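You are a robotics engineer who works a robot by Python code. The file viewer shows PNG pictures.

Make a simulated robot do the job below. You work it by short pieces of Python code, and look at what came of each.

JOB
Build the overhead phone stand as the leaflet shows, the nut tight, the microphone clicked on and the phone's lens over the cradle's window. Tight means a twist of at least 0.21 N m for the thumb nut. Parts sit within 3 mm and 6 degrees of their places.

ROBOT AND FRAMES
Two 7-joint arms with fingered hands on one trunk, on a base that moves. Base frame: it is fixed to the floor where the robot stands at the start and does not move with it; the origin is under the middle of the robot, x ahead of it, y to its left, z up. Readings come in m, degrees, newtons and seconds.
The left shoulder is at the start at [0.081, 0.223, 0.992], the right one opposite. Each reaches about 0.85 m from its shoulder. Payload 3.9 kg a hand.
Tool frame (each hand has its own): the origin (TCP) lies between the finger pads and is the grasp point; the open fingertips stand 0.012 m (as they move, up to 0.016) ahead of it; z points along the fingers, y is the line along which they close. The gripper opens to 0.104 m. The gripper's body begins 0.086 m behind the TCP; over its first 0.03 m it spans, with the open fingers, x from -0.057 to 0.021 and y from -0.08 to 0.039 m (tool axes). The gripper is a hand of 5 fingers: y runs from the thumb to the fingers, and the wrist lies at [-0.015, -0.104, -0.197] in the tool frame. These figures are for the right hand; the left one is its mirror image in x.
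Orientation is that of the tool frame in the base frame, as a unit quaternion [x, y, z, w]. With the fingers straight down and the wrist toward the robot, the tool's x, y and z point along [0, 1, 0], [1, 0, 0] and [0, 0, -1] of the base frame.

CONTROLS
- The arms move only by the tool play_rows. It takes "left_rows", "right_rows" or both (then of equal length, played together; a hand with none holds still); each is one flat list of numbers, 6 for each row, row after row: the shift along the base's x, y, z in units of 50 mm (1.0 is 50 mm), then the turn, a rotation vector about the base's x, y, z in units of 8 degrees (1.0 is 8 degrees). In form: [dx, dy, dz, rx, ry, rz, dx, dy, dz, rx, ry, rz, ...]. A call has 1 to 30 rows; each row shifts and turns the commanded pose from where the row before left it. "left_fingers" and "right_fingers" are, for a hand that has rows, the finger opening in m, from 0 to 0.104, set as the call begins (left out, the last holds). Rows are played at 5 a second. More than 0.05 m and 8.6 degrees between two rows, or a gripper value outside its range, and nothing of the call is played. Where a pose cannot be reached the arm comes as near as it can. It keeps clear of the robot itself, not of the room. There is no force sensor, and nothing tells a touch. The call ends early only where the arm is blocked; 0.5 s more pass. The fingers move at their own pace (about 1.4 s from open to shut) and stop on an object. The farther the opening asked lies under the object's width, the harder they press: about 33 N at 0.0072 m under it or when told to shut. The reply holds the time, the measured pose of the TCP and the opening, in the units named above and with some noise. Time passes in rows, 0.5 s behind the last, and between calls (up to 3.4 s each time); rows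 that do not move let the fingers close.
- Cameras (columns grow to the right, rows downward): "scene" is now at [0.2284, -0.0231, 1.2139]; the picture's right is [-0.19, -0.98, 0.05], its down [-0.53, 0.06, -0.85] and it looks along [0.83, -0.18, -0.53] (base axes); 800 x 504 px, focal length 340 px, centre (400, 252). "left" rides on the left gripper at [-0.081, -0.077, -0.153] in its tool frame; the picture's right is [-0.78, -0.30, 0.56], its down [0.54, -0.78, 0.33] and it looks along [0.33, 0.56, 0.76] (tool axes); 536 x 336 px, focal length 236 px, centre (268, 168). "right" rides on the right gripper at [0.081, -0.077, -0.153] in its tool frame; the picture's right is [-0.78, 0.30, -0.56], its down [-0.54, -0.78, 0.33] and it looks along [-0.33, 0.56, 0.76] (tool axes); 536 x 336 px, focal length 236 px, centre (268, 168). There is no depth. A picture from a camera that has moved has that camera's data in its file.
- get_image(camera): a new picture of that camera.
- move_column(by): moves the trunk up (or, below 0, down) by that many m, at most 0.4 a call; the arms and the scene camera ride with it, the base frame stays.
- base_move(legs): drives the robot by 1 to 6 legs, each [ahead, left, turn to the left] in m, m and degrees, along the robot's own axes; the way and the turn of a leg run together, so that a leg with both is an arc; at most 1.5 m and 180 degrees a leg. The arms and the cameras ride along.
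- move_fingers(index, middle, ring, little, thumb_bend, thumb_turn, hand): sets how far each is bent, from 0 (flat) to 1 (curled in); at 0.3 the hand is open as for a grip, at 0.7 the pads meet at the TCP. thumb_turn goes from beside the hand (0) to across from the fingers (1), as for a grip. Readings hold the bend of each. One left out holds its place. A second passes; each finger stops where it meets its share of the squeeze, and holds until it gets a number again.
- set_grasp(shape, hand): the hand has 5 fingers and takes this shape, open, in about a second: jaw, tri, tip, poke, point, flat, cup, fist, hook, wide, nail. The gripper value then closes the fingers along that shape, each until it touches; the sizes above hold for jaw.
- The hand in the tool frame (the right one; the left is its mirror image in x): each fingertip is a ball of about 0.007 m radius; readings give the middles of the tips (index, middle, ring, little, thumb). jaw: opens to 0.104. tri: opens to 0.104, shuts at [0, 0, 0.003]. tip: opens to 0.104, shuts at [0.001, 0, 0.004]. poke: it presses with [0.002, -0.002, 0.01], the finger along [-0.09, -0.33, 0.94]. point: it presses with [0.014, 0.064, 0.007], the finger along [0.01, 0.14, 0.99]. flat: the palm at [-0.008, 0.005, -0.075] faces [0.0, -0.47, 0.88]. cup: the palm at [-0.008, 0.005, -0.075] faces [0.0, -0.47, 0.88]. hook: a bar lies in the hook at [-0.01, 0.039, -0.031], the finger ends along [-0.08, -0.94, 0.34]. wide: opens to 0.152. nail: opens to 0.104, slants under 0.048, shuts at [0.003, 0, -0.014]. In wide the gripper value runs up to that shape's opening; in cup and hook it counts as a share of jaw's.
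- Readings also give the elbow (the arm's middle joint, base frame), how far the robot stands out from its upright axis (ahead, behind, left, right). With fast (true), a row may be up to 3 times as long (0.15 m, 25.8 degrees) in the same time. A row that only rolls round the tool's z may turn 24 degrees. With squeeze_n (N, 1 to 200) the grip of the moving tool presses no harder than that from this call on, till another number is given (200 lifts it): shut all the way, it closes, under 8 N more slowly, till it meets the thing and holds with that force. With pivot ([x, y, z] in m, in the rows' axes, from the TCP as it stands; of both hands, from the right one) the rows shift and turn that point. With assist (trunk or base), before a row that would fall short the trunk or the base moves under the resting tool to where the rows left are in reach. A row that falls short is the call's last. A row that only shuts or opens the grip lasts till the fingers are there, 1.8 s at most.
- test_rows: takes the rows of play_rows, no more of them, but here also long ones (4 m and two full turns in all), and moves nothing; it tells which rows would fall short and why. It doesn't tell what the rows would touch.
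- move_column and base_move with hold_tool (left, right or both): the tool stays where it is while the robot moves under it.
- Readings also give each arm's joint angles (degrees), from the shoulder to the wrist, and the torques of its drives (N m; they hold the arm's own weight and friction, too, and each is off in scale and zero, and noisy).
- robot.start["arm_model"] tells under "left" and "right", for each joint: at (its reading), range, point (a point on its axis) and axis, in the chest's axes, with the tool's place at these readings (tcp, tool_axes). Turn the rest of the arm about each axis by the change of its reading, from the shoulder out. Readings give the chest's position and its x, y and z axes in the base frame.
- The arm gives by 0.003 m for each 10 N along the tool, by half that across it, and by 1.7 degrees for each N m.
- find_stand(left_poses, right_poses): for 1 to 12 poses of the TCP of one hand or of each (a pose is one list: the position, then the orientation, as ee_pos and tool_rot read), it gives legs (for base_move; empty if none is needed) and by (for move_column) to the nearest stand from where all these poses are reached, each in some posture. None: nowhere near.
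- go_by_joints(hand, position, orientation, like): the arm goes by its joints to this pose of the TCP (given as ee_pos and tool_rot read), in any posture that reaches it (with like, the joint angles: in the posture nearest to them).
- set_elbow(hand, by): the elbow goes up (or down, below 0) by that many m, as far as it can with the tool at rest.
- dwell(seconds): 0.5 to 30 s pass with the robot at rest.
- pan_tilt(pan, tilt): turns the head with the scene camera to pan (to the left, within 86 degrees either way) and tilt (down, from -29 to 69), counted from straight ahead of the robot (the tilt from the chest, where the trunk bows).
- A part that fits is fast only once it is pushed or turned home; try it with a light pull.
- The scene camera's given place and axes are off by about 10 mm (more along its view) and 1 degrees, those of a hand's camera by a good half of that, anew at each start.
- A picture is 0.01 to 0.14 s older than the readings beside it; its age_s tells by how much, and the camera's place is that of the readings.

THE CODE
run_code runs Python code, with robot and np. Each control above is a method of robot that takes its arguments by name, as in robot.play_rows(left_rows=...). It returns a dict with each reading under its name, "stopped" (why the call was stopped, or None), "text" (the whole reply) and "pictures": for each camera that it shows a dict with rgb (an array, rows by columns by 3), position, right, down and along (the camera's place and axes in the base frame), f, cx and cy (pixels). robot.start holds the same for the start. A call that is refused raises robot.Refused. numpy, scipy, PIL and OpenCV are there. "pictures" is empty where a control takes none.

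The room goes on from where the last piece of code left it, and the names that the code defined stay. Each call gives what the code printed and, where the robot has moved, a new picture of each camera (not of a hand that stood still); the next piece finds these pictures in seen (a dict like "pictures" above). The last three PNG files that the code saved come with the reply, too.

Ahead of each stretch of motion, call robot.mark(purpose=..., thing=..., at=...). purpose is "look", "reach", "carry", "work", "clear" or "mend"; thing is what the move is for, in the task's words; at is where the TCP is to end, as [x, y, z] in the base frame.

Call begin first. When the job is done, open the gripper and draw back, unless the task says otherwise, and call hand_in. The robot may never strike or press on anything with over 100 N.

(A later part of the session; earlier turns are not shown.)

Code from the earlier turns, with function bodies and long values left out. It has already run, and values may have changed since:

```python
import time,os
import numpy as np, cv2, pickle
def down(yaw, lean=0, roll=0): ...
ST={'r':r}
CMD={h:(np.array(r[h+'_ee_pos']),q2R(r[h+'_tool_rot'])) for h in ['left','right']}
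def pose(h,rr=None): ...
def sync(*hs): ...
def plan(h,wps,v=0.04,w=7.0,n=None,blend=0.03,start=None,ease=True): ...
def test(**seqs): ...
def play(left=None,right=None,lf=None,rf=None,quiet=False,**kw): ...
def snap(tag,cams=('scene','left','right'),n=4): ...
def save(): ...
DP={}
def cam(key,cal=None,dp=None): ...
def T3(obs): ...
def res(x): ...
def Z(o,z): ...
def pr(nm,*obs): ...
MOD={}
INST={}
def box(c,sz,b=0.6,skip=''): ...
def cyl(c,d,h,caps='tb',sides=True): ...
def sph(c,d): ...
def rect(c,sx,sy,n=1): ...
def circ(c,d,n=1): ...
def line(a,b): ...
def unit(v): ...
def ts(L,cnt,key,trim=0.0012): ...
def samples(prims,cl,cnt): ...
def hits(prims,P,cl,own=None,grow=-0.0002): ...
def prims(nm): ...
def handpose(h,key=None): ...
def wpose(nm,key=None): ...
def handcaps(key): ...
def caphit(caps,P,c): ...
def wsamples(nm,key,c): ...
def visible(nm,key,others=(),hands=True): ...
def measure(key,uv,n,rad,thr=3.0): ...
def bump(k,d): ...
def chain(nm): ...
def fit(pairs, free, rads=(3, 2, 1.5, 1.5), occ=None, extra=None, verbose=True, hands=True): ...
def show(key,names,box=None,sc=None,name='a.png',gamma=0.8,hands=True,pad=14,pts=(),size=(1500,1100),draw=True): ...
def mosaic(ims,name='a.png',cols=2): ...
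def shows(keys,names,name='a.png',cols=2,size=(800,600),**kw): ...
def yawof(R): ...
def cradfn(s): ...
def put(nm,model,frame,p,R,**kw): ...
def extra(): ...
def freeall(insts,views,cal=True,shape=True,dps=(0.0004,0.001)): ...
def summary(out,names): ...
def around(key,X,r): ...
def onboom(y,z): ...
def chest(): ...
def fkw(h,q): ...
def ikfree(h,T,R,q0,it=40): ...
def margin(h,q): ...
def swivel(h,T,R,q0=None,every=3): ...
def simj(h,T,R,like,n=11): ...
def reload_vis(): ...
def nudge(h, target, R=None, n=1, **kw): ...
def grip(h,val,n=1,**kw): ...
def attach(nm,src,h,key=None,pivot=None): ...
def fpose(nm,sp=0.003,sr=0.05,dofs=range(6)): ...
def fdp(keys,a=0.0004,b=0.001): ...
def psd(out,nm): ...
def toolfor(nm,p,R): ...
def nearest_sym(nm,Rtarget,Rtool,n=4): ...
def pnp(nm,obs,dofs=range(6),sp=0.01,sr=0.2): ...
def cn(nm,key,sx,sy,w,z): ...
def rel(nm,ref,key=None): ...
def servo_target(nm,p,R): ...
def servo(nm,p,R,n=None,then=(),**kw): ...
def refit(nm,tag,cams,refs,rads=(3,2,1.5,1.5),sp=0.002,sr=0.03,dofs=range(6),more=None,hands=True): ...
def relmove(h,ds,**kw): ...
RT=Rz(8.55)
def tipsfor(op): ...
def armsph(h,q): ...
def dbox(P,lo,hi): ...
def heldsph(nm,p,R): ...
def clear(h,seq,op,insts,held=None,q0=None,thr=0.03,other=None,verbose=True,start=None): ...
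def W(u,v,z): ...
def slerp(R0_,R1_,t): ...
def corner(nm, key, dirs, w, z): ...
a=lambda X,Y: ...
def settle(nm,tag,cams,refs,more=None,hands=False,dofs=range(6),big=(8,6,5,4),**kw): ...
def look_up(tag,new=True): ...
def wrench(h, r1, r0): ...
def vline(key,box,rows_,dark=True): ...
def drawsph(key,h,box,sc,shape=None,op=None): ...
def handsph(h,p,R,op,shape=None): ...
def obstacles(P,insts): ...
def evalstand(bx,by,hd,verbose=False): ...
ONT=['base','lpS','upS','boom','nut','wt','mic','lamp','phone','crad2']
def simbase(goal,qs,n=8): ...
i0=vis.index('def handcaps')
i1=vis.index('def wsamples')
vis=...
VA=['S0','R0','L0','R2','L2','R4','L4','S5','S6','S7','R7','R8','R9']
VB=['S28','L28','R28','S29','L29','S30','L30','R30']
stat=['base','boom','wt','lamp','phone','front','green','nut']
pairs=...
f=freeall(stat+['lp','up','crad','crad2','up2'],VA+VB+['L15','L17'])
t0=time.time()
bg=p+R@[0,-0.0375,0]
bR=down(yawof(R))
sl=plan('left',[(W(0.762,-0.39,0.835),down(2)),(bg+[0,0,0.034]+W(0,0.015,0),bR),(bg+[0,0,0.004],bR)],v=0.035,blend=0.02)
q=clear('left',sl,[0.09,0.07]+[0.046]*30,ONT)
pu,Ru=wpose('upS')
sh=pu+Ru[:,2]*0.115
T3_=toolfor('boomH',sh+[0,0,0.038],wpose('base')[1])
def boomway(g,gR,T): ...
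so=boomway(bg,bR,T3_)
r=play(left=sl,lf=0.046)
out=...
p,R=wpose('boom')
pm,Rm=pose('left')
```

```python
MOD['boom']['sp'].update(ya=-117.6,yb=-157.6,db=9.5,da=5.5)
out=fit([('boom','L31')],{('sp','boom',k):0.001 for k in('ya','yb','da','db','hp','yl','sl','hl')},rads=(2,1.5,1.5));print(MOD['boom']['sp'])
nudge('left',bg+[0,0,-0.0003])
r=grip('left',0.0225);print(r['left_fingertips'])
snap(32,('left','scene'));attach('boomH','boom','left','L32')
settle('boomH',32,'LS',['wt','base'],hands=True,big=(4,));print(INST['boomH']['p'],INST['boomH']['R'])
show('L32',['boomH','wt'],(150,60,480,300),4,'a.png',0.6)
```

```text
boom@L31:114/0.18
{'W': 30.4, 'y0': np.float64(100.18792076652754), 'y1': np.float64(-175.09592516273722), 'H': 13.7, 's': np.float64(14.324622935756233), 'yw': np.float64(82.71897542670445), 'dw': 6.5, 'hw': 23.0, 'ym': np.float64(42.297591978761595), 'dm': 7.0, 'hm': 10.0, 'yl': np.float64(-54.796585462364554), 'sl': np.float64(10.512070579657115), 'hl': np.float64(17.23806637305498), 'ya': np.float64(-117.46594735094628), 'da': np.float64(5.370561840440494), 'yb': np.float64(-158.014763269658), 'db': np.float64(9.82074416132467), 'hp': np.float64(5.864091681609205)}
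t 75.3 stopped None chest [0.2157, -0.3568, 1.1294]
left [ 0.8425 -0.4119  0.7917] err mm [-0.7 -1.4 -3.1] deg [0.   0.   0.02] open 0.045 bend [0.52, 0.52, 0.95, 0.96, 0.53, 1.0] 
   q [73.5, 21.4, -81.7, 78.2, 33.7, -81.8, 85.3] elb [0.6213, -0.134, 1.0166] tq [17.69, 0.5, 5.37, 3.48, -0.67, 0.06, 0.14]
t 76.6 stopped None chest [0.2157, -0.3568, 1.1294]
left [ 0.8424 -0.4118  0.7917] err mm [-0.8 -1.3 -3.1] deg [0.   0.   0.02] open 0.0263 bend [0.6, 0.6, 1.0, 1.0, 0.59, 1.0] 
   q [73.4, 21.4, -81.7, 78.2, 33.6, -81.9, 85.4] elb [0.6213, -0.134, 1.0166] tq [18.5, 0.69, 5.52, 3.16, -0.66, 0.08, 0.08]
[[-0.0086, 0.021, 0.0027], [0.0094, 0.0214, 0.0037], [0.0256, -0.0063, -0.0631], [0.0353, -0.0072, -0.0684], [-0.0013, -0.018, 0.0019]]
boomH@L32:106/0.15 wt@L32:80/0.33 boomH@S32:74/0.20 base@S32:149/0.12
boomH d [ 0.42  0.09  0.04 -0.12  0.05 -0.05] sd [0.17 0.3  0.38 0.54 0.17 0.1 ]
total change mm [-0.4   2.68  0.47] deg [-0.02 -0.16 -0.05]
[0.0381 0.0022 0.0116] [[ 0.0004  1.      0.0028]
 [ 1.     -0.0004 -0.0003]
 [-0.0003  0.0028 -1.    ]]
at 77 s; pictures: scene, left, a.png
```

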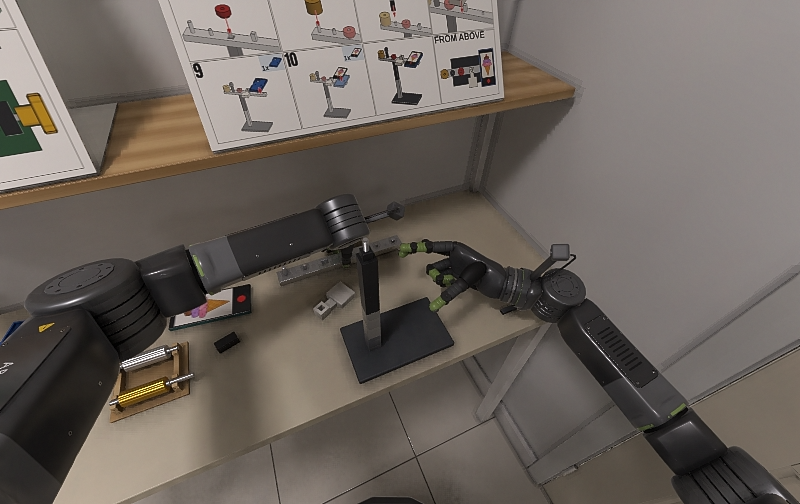

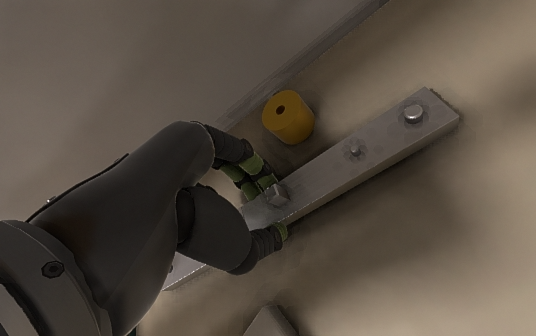

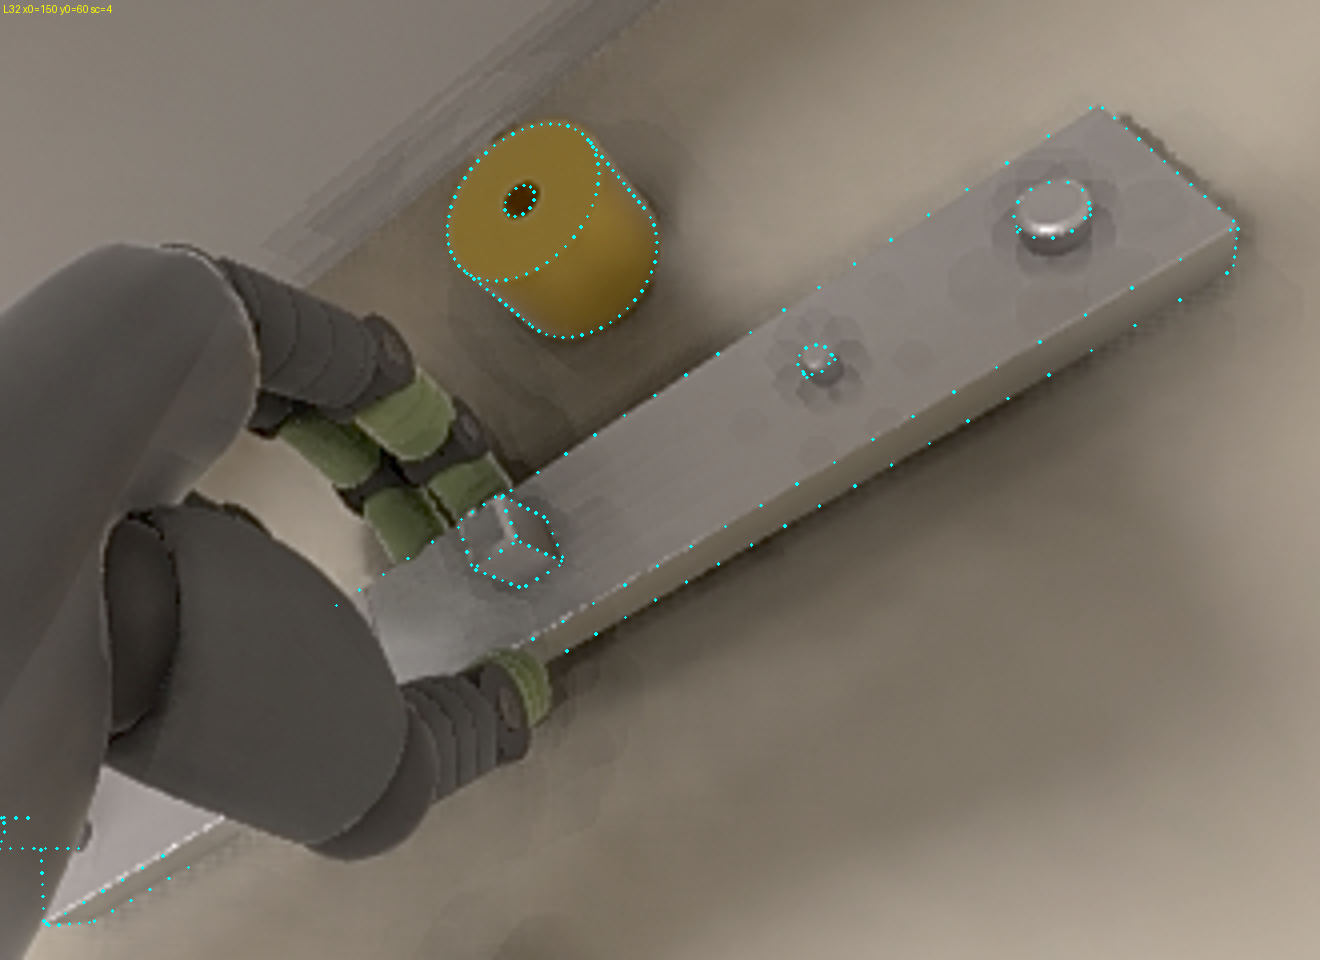

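```python
ONT.remove('boom')
g,gR=CMD['left'];T3_=toolfor('boomH',sh+[0,0,0.038],wpose('base')[1]);so=boomway(g,gR,T3_)
t=test(left=so);assert 'every row' in t['text']
for i,(p,R) in enumerate(so):print(i,(p@RT).round(3),end='; ')
robot.mark(purpose="carry", thing="boom", at=[float(x) for x in T3_[0]-[0,0,0.038]])
s1=plan('left',[(g+[0,0,0.036],gR),(W(0.755,-0.39,0.835),gR),(W(0.665,-0.35,0.862),gR)],v=0.04,blend=0.025)
r0_=ST['r'];r=play(left=s1);print(r['left_fingertips'])
snap(33);settle('boomH',33,'LS',['lamp','base'],hands=True,big=(6,4));print(INST['boomH']['p'],INST['boomH']['R'])
shows(['L33','S33'],['boomH'],'a.png',size=(850,700))
```

```text
19 rows: every row is in reach
left fingertips at the last pose, as now bent (base frame): [[0.65, -0.477, 1.069], [0.647, -0.459, 1.069], [0.617, -0.448, 1.135], [0.616, -0.437, 1.14], [0.61, -0.475, 1.07]]
0 [ 0.773 -0.531  0.815]; 1 [ 0.769 -0.505  0.832]; 2 [ 0.765 -0.466  0.833]; 3 [ 0.76  -0.426  0.834]; 4 [ 0.747 -0.39   0.838]; 5 [ 0.713 -0.372  0.848]; 6 [ 0.677 -0.357  0.86 ]; 7 [ 0.651 -0.35   0.887]; 8 [ 0.635 -0.35   0.923]; 9 [ 0.62 -0.35  0.96]; 10 [ 0.608 -0.357  0.998]; 11 [ 0.599 -0.366  1.035]; 12 [ 0.59  -0.375  1.073]; 13 [ 0.58  -0.403  1.094]; 14 [ 0.572 -0.442  1.092]; 15 [ 0.563 -0.481  1.091]; 16 [ 0.555 -0.52   1.088]; 17 [ 0.553 -0.546  1.08 ]; 18 [ 0.553 -0.559  1.074]; t 79.7 stopped None chest [0.2143, -0.3556, 1.129]
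left [ 0.7102 -0.2485  0.8612] err mm [ 0.6 -1.3 -0.8] deg [-0.07 -0.09  0.02] open 0.0253 bend [0.6, 0.6, 1.0, 1.0, 0.6, 1.0] 
   q [71.9, 56.1, -78.2, 127.8, 38.7, -94.9, 93.2] elb [0.5643, 0.0511, 1.0518] tq [12.79, 2.98, 5.78, 2.72, -0.81, 0.01, 0.08]
[[-0.0077, 0.0203, 0.0041], [0.0096, 0.0201, 0.0029], [0.0246, -0.0036, -0.0654], [0.0373, -0.0056, -0.0708], [-0.0008, -0.0204, 0.0025]]
boomH@L33:117/0.19 lamp@L33:91/0.36 base@L33:25/0.11 boomH@S33:100/0.18 lamp@S33:78/0.18 base@S33:151/0.17
boomH d [-0.04  0.23  0.25 -0.01 -0.11  0.04] sd [0.15 0.22 0.37 0.51 0.16 0.1 ]
total change mm [ 0.61 -1.45  0.35] deg [ 1.13  0.97 -1.4 ]
[ 0.0389 -0.0004  0.0113] [[ 0.025   0.9996 -0.0139]
 [ 0.9995 -0.0248  0.0195]
 [ 0.0191 -0.0144 -0.9997]]
at 80 s; pictures: scene, left, a.png
```

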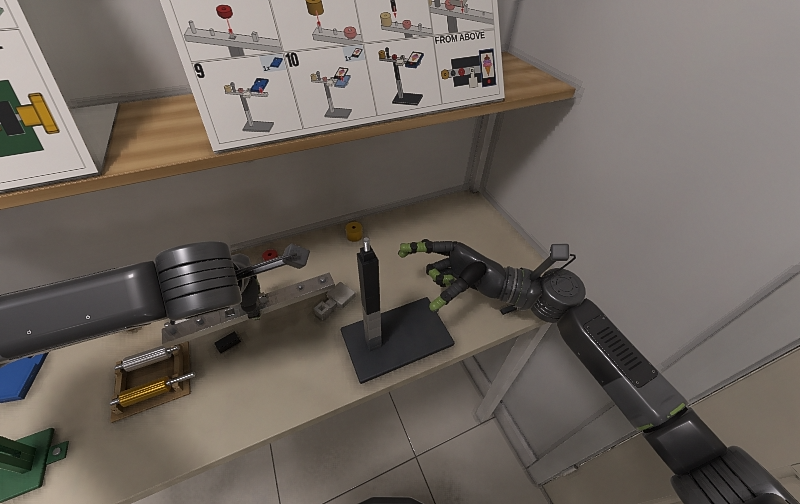

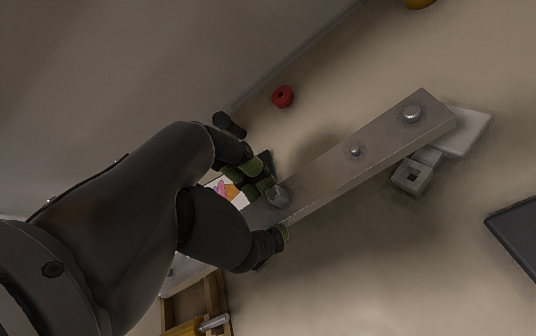

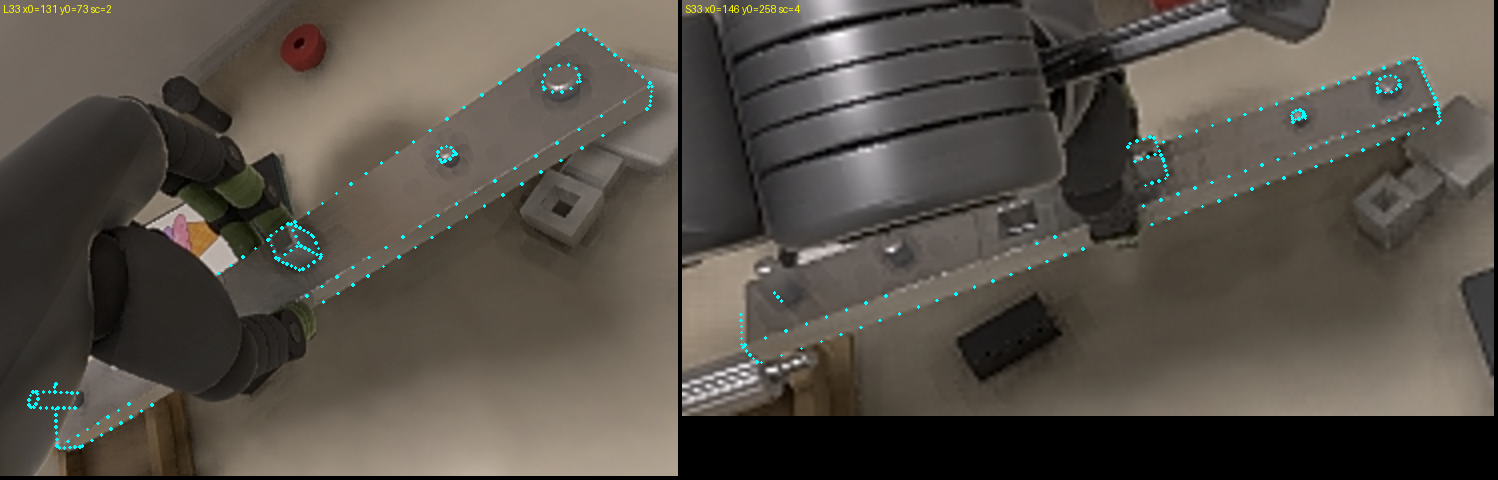

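```python
T3_=toolfor('boomH',sh+[0,0,0.038],wpose('upS')[1])
s2=plan('left',[(W(0.625,-0.35,0.93),T3_[1]),(W(0.61,-0.355,1.02),T3_[1]),(W(0.585,-0.385,1.095),T3_[1]),(T3_[0]+W(0,0.03,0.015),T3_[1]),T3_],v=0.04,blend=0.025)
q2=clear('left',s2,0.03,ONT,held='boomH');t=test(left=s2);assert 'every row' in t['text']
r=play(left=s2);print(r['left_fingertips'])
snap(34);save()
mosaic([show('L34',['boomH','upS'],(130,60,480,336),3,None),show('R34',['boomH','upS'],(0,0,200,300),3,None)],'a.png');show('S34',['boomH','upS'],(240,170,520,370),5,'b.png')
```

```text
left 13 rows; joint margin (np.float64(-11.0), np.int64(6), 9) end q [ 103.   10.  -71.  107.   66. -123.  107.] elb [ 0.63 -0.2   1.18] 
   {'upS/held': '7@12', 'upS/tip': '25@11', 'upS/ttip': '25@10'}
13 rows: every row is in reach
left fingertips at the last pose, as now bent (base frame): [[0.65, -0.477, 1.069], [0.648, -0.46, 1.07], [0.621, -0.447, 1.138], [0.618, -0.435, 1.142], [0.61, -0.475, 1.069]]
t 83.6 stopped None chest [0.2157, -0.3572, 1.1277]
left [ 0.6286 -0.4723  1.072 ] err mm [-2.4 -1.8 -1.9] deg [ 0.13 -0.13  0.  ] open 0.0248 bend [0.6, 0.61, 1.0, 1.0, 0.61, 1.0] 
   q [127.7, 12.9, -96.7, 108.7, 86.0, -97.3, 115.0] elb [0.5864, -0.1733, 1.3017] tq [14.33, 2.98, 5.26, -2.19, -0.76, -0.29, 0.07]
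[[-0.0077, 0.0203, 0.0041], [0.01, 0.0204, 0.0032], [0.0246, -0.0036, -0.0654], [0.0373, -0.0056, -0.0708], [-0.0008, -0.0204, 0.0025]]
at 84 s; pictures: scene, left, a.png, b.png
```

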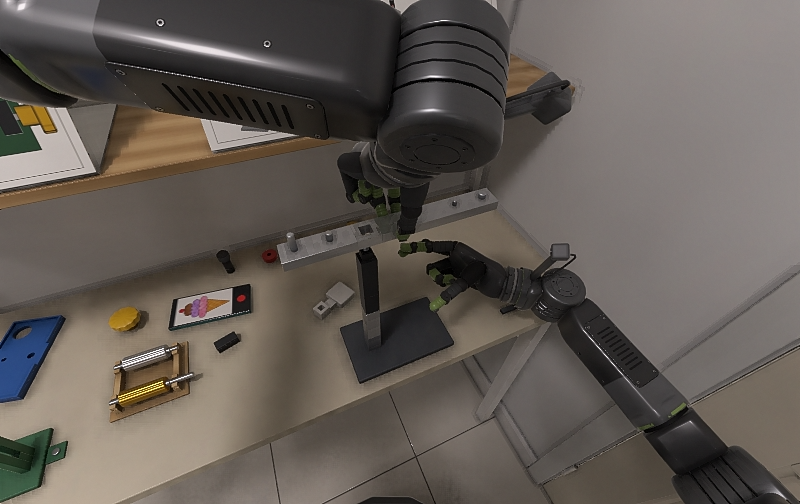

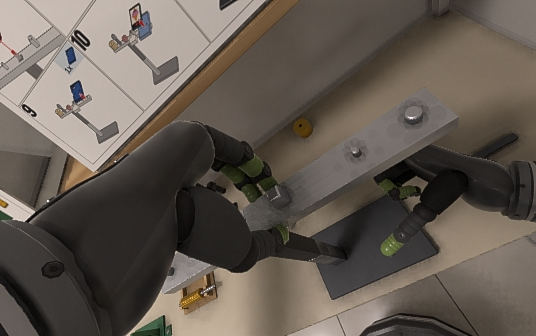

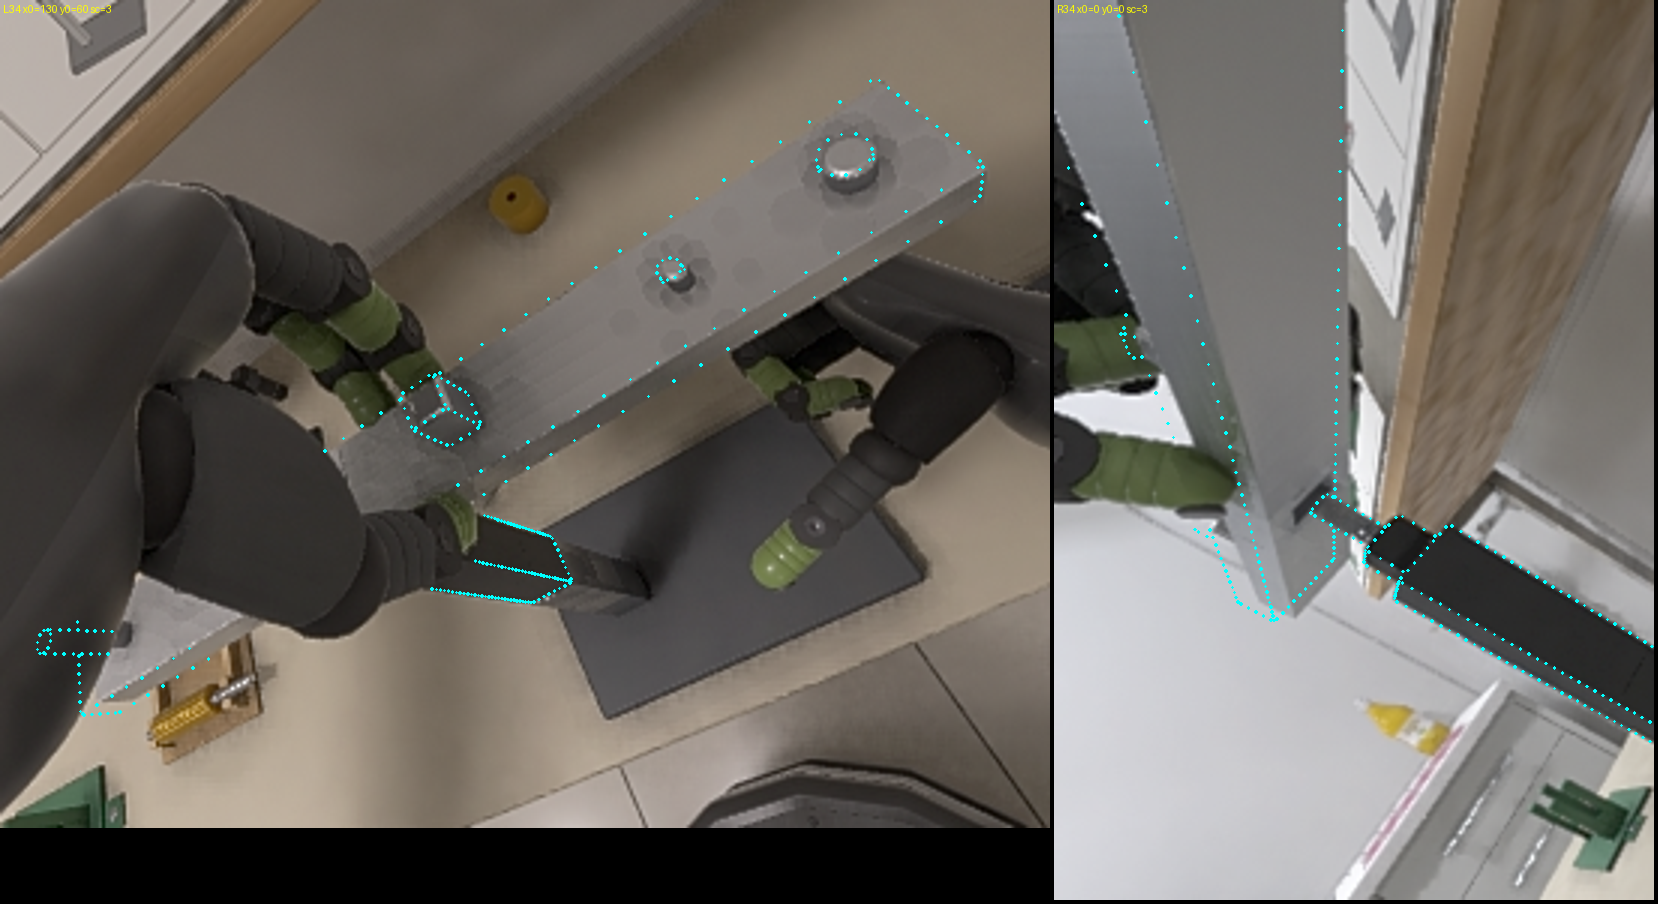

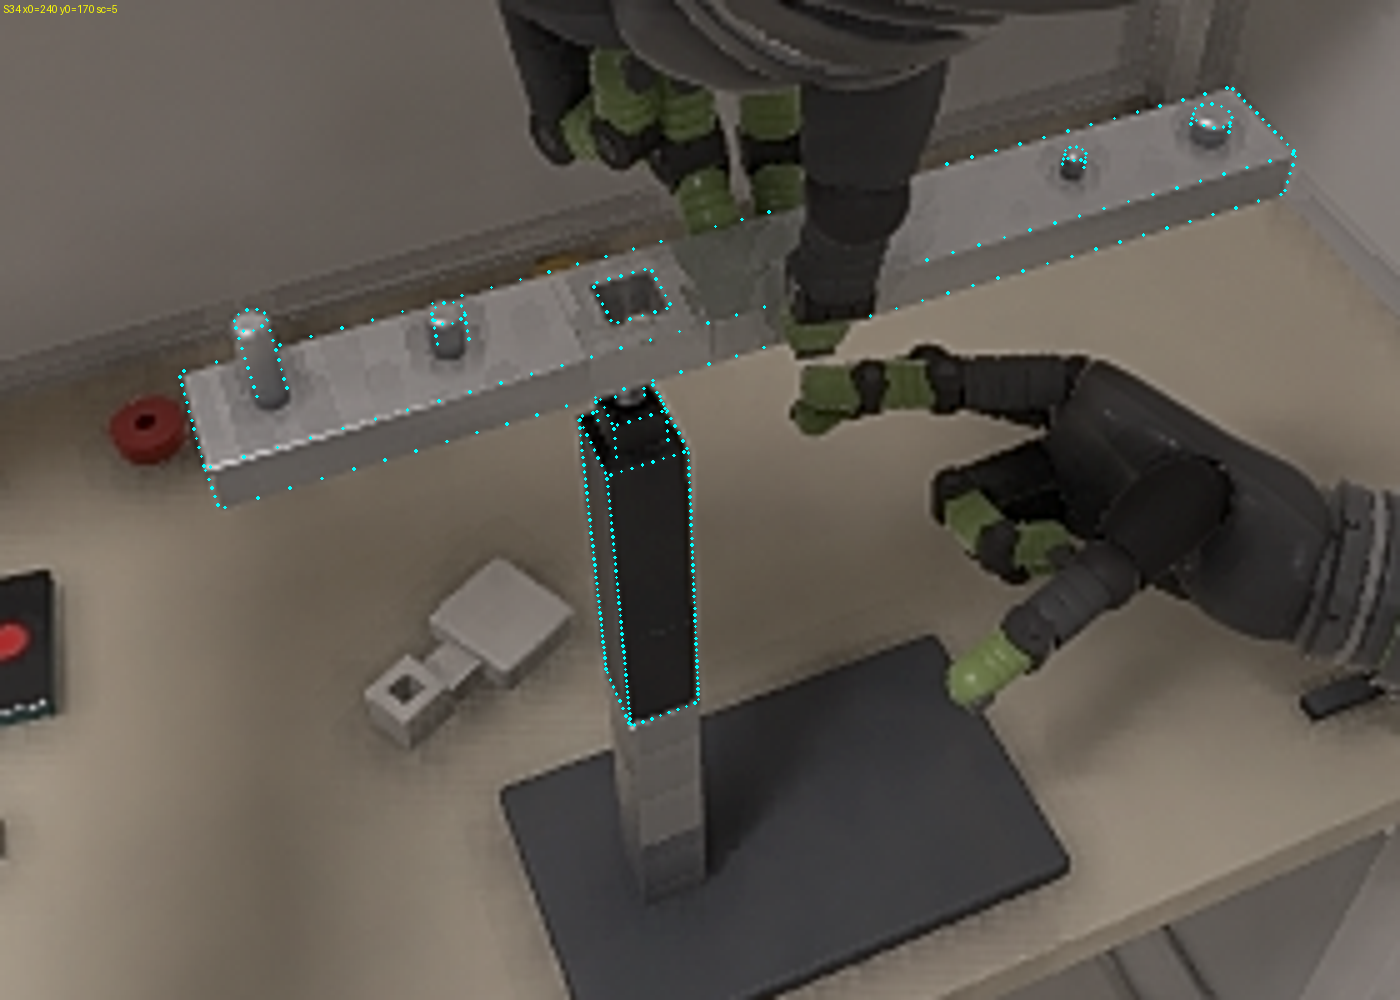

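```python
settle('boomH',34,'LSR',['upS','lpS','base'],hands=True,big=(6,4))
f={('sp','boom',k):0.0007 for k in MOD['boom']['sp']};f.update(fpose('boomH',0.001,0.01));f.update(fdp(['L34','S34','R34','L31','L30']))
out=fit([(n,k) for n in('boomH','upS','lpS','base') for k in('L34','S34','R34')]+[(n,k) for n in('boom','wt') for k in('L31','L30')],f,rads=(1.5,1.5));print({k:round(float(v),1) for k,v in MOD['boom']['sp'].items()})
rel('boomH','upS','S34')
mosaic([show('L34',['boomH','upS'],(130,60,480,336),3,None),show('R34',['boomH','upS'],(30,110,170,250),5,None)],'a.png');show('S34',['boomH','upS'],(270,180,510,280),7,'b.png')
```

```text
boomH@L34:94/0.22 upS@L34:48/0.16 lpS@L34:39/0.19 base@L34:104/0.20 boomH@S34:169/0.16 upS@S34:102/0.20 lpS@S34:45/0.23 base@S34:144/0.12 boomH@R34:97/0.21 upS@R34:154/0.09 lpS@R34:34/0.14 base@R34:13/0.42
boomH d [-0.08  0.32  0.12  0.29 -0.14 -0.11] sd [0.14 0.11 0.14 0.27 0.06 0.05]
total change mm [-0.31  1.6   2.81] deg [-0.77 -0.91  0.84]
boomH@L34:95/0.21 boomH@S34:170/0.13 boomH@R34:98/0.19 upS@L34:48/0.15 upS@S34:102/0.20 upS@R34:154/0.09 lpS@L34:39/0.19 lpS@S34:45/0.23 lpS@R34:34/0.13 base@L34:104/0.20 base@S34:144/0.12 base@R34:13/0.42 boom@L31:115/0.19 boom@L30:114/0.12 wt@L31:79/0.43 wt@L30:32/0.25
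{'W': 30.3, 'y0': 100.2, 'y1': -175.0, 'H': 13.7, 's': 14.5, 'yw': 83.0, 'dw': 7.5, 'hw': 23.1, 'ym': 42.1, 'dm': 6.8, 'hm': 10.3, 'yl': -54.8, 'sl': 10.5, 'hl': 17.4, 'ya': -117.4, 'da': 5.4, 'yb': -158.3, 'db': 9.4, 'hp': 6.0}
boomH in upS mm [ -0.22  -2.   147.7 ] tilt x,y deg [-0.9   0.82] yaw -0.84
at 84 s; pictures: a.png, b.png
```

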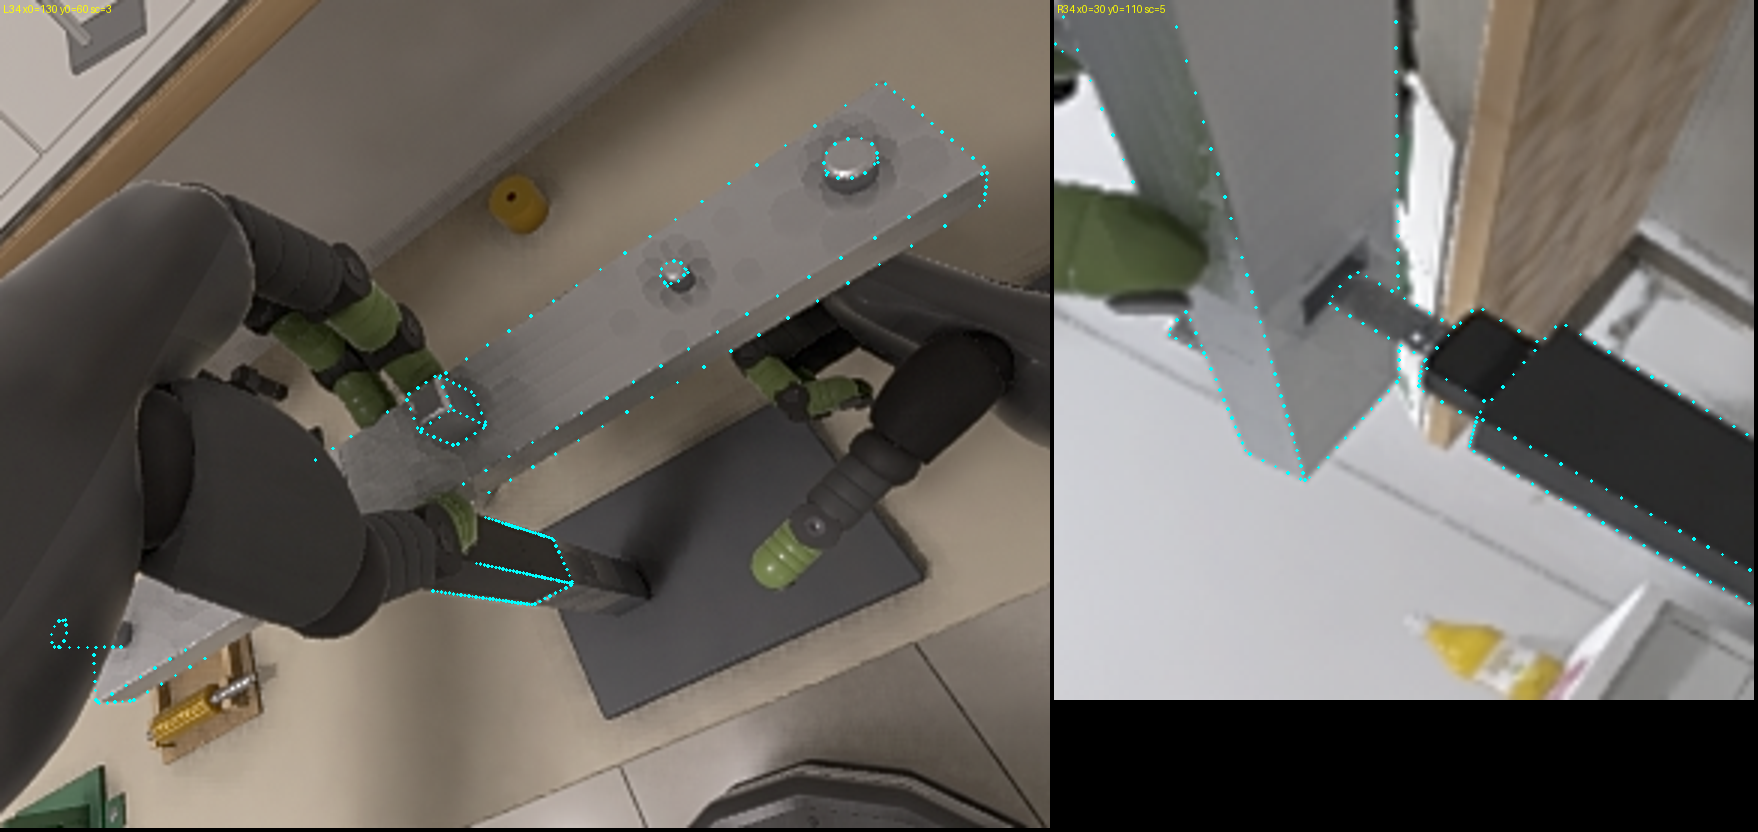

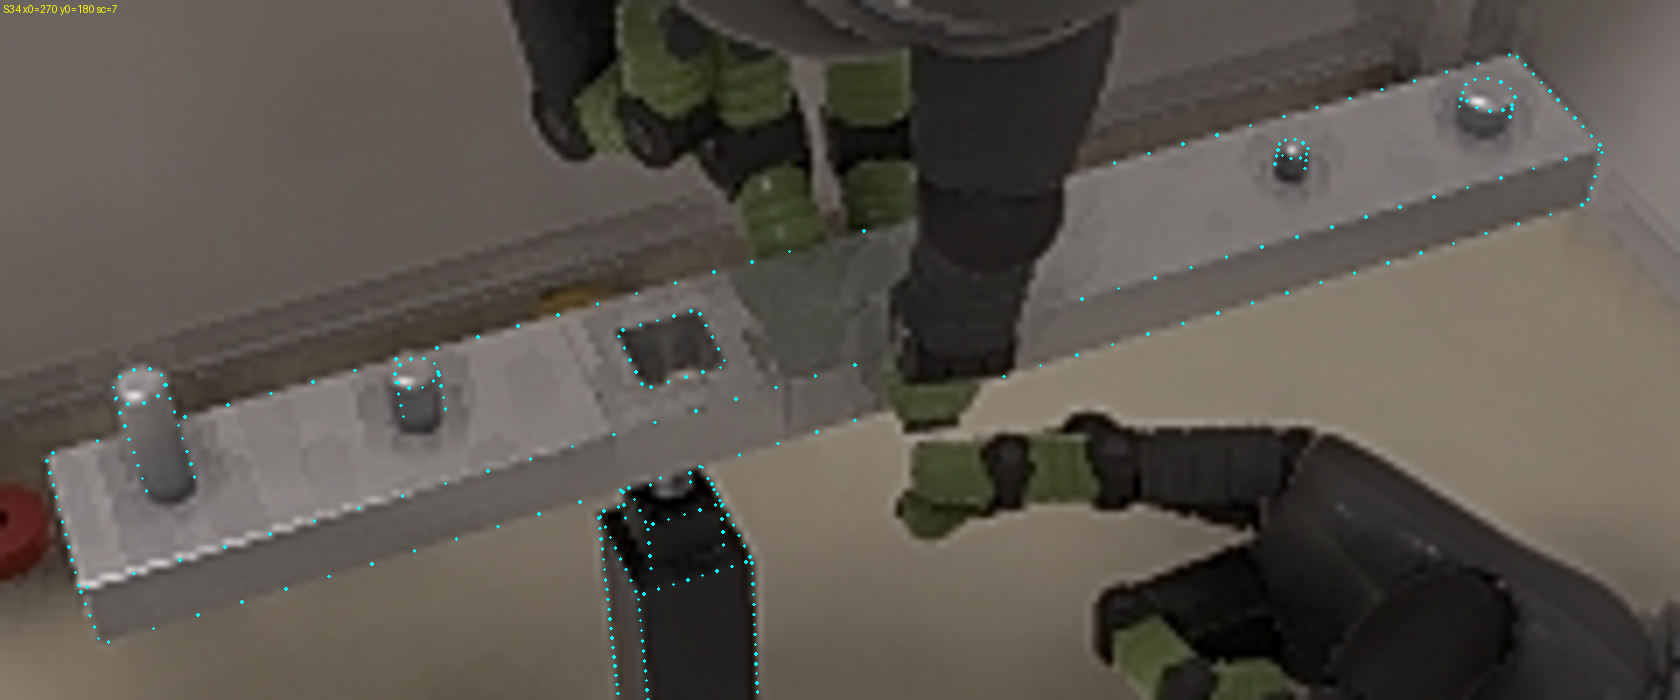

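```python
pu,Ru=wpose('upS')
T=servo_target('boomH',pu+Ru[:,2]*0.1305,Ru);c0=CMD['left'][0]
r=play(left=[(T[0]+[0,0,0.013],T[1]),(T[0]+[0,0,0.005],T[1]),T]);print(r['left_fingertips'])
def look_boom(tag):
    snap(tag);settle('boomH',tag,'LSR',['upS','lpS','base'],hands=True,big=(4,));rel('boomH','upS',f'S{tag}')
    mosaic([show(f'S{tag}',['boomH','upS'],(310,205,440,290),7,None),show(f'R{tag}',['boomH','upS'],(40,110,180,250),5,None)],'a.png')
look_boom(35)
```

```text
t 84.8 stopped None chest [0.2157, -0.3572, 1.1277]
left [ 0.6298 -0.4702  1.0537] err mm [-2.  -1.6 -2.5] deg [-0.15  0.18 -0.02] open 0.0253 bend [0.6, 0.6, 1.0, 1.0, 0.61, 1.0] 
   q [125.9, 12.8, -97.7, 108.9, 85.6, -97.0, 116.0] elb [0.594, -0.1756, 1.2919] tq [14.75, 2.81, 5.44, -1.92, -0.73, -0.3, 0.09]
[[-0.0093, 0.0202, 0.0043], [0.01, 0.0204, 0.0032], [0.0246, -0.0036, -0.0654], [0.0373, -0.0056, -0.0708], [-0.0008, -0.0204, 0.0025]]
boomH@L35:101/0.18 upS@L35:43/0.19 lpS@L35:43/0.23 base@L35:105/0.22 boomH@S35:161/0.15 upS@S35:88/0.19 lpS@S35:45/0.24 base@S35:144/0.12 boomH@R35:92/0.20 upS@R35:134/0.09 lpS@R35:34/0.15 base@R35:14/0.43
boomH d [ 0.05 -0.08  0.21 -0.1  -0.02 -0.05] sd [0.14 0.11 0.15 0.25 0.05 0.05]
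total change mm [-0.66 -0.6  -1.82] deg [-0.65 -1.46  0.93]
boomH in upS mm [  0.51  -0.84 130.58] tilt x,y deg [-0.28  1.69] yaw -0.96
at 85 s; pictures: scene, left, a.png
```

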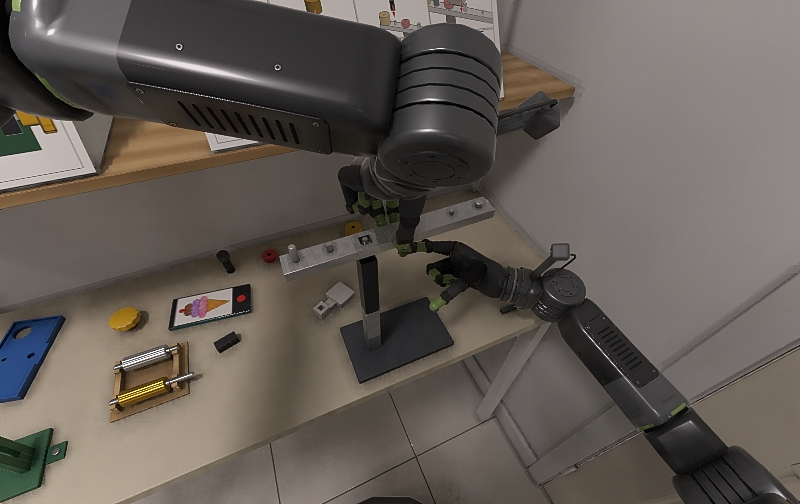

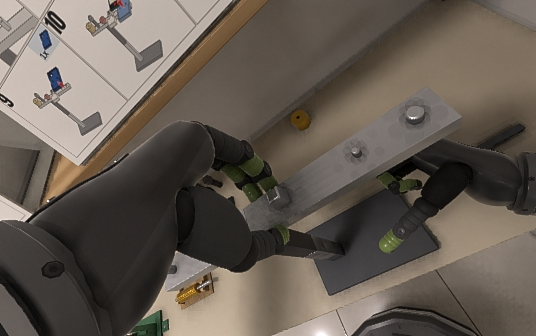

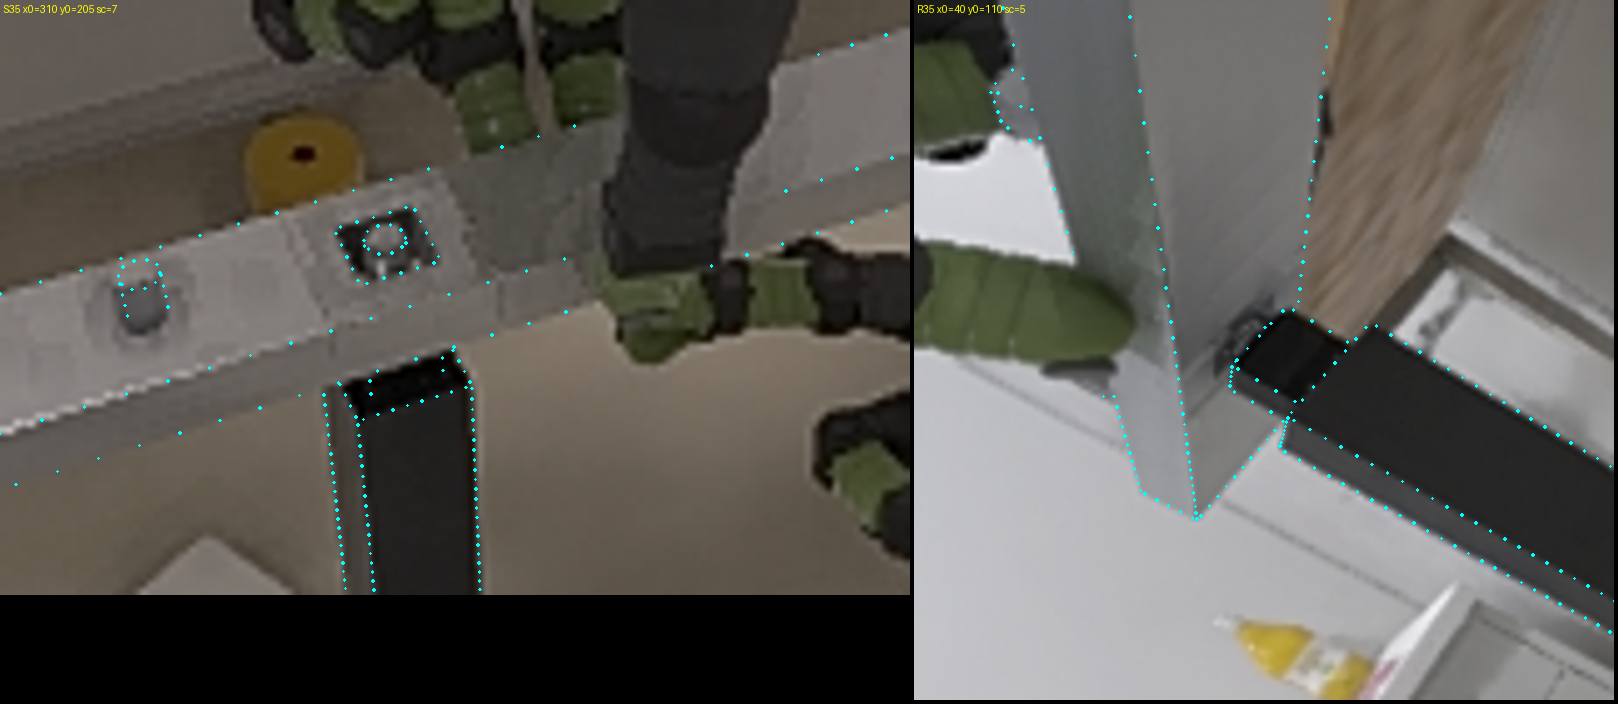

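```python
r0_=ST['r']
servo('boomH',pu+Ru[:,2]*0.129,Ru,n=1,then=[(0,0,-0.003),(0,0,-0.003)]);print(ST['r']['left_fingertips'],wrench('left',ST['r'],r0_))
look_boom(36)
```

```text
t 85.9 stopped None chest [0.2158, -0.3573, 1.1274]
left [ 0.6299 -0.4693  1.0457] err mm [-2.1 -1.1 -1.9] deg [ 0.09 -0.31 -0.01] open 0.0242 bend [0.6, 0.6, 1.0, 1.0, 0.61, 1.0] 
   q [126.2, 11.3, -99.3, 108.0, 86.3, -97.1, 116.5] elb [0.5926, -0.1835, 1.2943] tq [14.2, 2.94, 5.34, -1.79, -0.71, -0.32, 0.12]
[[-0.0093, 0.0202, 0.0043], [0.01, 0.0204, 0.0032], [0.0246, -0.0036, -0.0654], [0.0373, -0.0056, -0.0708], [-0.0008, -0.0204, 0.0025]] (array([-0.1, -0.3,  0.7]), array([ 0.05,  0.04, -0.01]))
boomH@L36:101/0.22 upS@L36:45/0.17 lpS@L36:45/0.19 base@L36:105/0.24 boomH@S36:143/0.15 upS@S36:84/0.20 lpS@S36:46/0.22 base@S36:144/0.13 boomH@R36:100/0.21 upS@R36:123/0.08 lpS@R36:34/0.14 base@R36:13/0.48
boomH d [-0.3   0.41  0.09  0.25 -0.13 -0.05] sd [0.14 0.12 0.15 0.24 0.05 0.05]
total change mm [-0.74  0.55 -0.24] deg [ 0.44  0.15 -0.13]
boomH in upS mm [  0.52  -0.2  124.12] tilt x,y deg [-0.08 -0.31] yaw 0.14
at 86 s; pictures: scene, left, a.png
```

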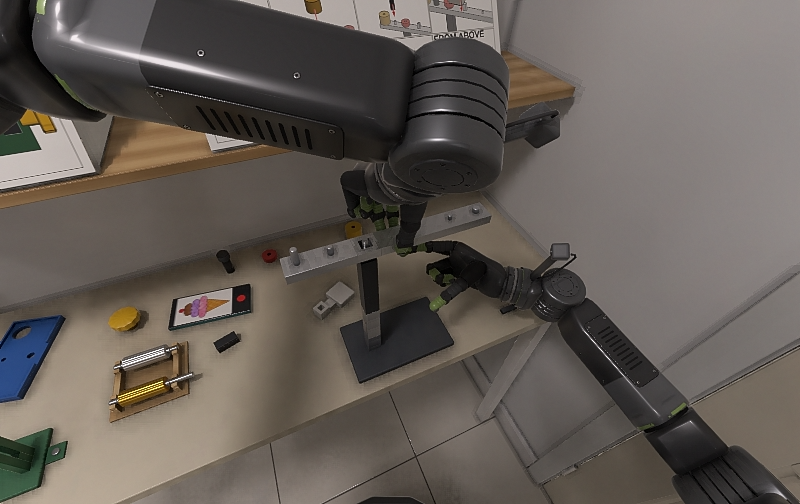

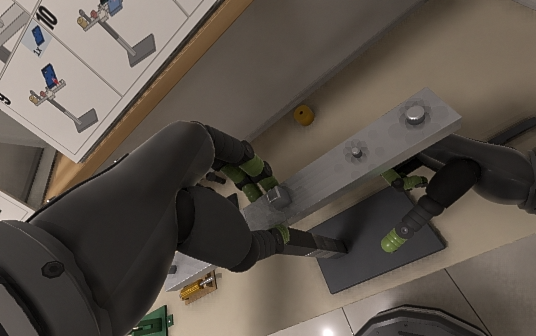

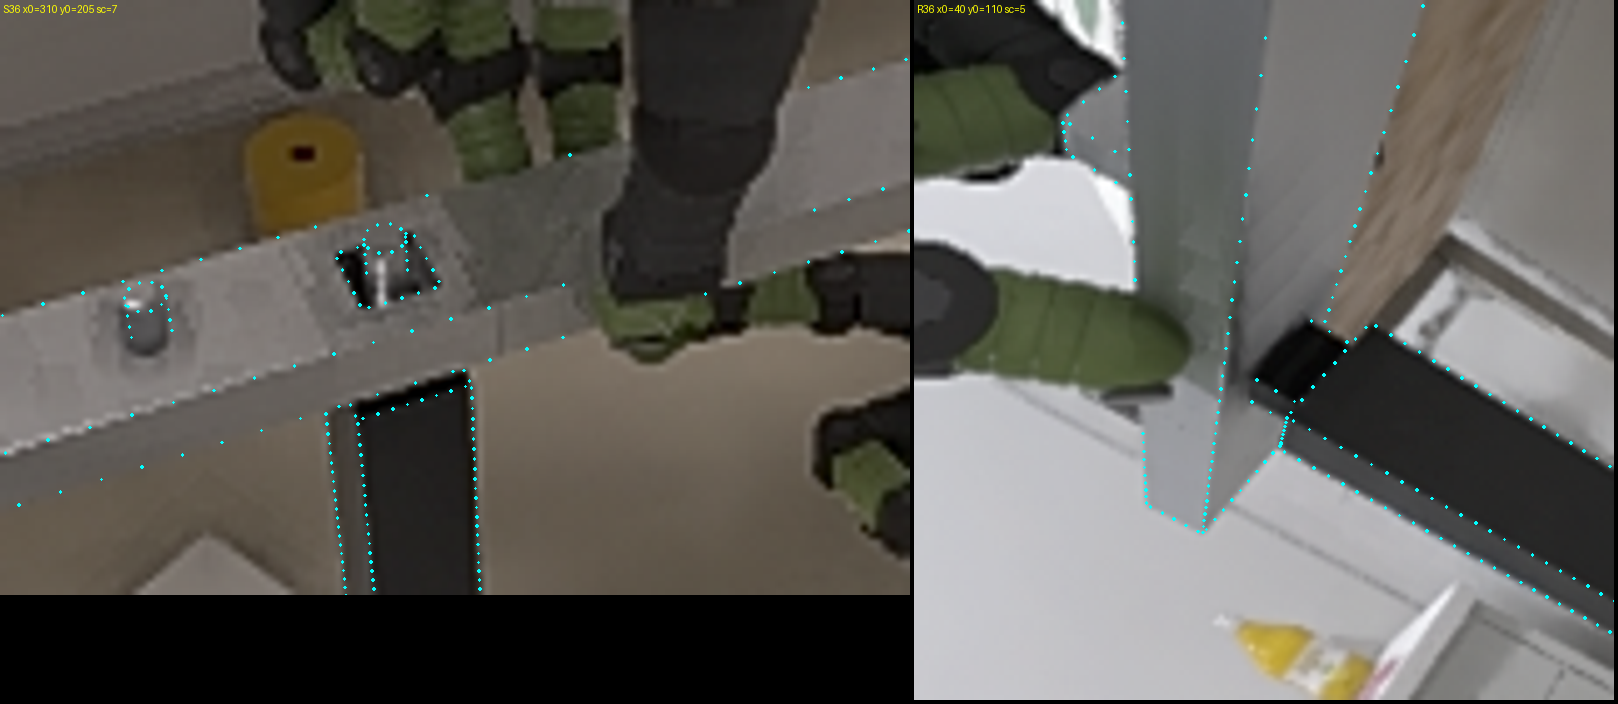

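```python
robot.mark(purpose="work", thing="boom", at=[0.63,-0.469,1.036])
relmove('left',[(0,0,-0.004),(0,0,-0.004),(0,0,-0.0025)]);print(ST['r']['left_fingertips'],wrench('left',ST['r'],r0_))
look_boom(37)
```

```text
t 87.0 stopped None chest [0.2157, -0.3573, 1.1274]
left [ 0.6305 -0.4688  1.0357] err mm [-1.5 -0.6 -1.4] deg [ 0.09 -0.31 -0.01] open 0.0257 bend [0.6, 0.61, 1.0, 1.0, 0.61, 1.0] 
   q [125.2, 11.2, -100.0, 108.7, 85.3, -96.7, 117.6] elb [0.5951, -0.1874, 1.2873] tq [14.1, 2.2, 5.02, -1.86, -0.5, -0.34, 0.06]
[[-0.0078, 0.0201, 0.0043], [0.01, 0.0204, 0.0032], [0.0246, -0.0036, -0.0654], [0.0373, -0.0056, -0.0708], [-0.0008, -0.0204, 0.0025]] (array([0.2, 0.3, 1.3]), array([-0.17, -0.02, -0.1 ]))
boomH@L37:102/0.18 upS@L37:43/0.18 lpS@L37:45/0.26 base@L37:104/0.11 boomH@S37:135/0.16 upS@S37:73/0.21 lpS@S37:45/0.21 base@S37:144/0.11 boomH@R37:103/0.28 upS@R37:128/0.11 lpS@R37:34/0.19 base@R37:13/0.51
boomH d [-0.11  0.56  0.43  0.17 -0.04 -0.09] sd [0.14 0.12 0.16 0.24 0.05 0.06]
total change mm [-0.34 -0.82  0.34] deg [-0.03  2.51 -0.8 ]
boomH in upS mm [ -0.2    0.3  115.47] tilt x,y deg [-0.1  -2.83] yaw 0.95
at 87 s; pictures: scene, left, a.png
```

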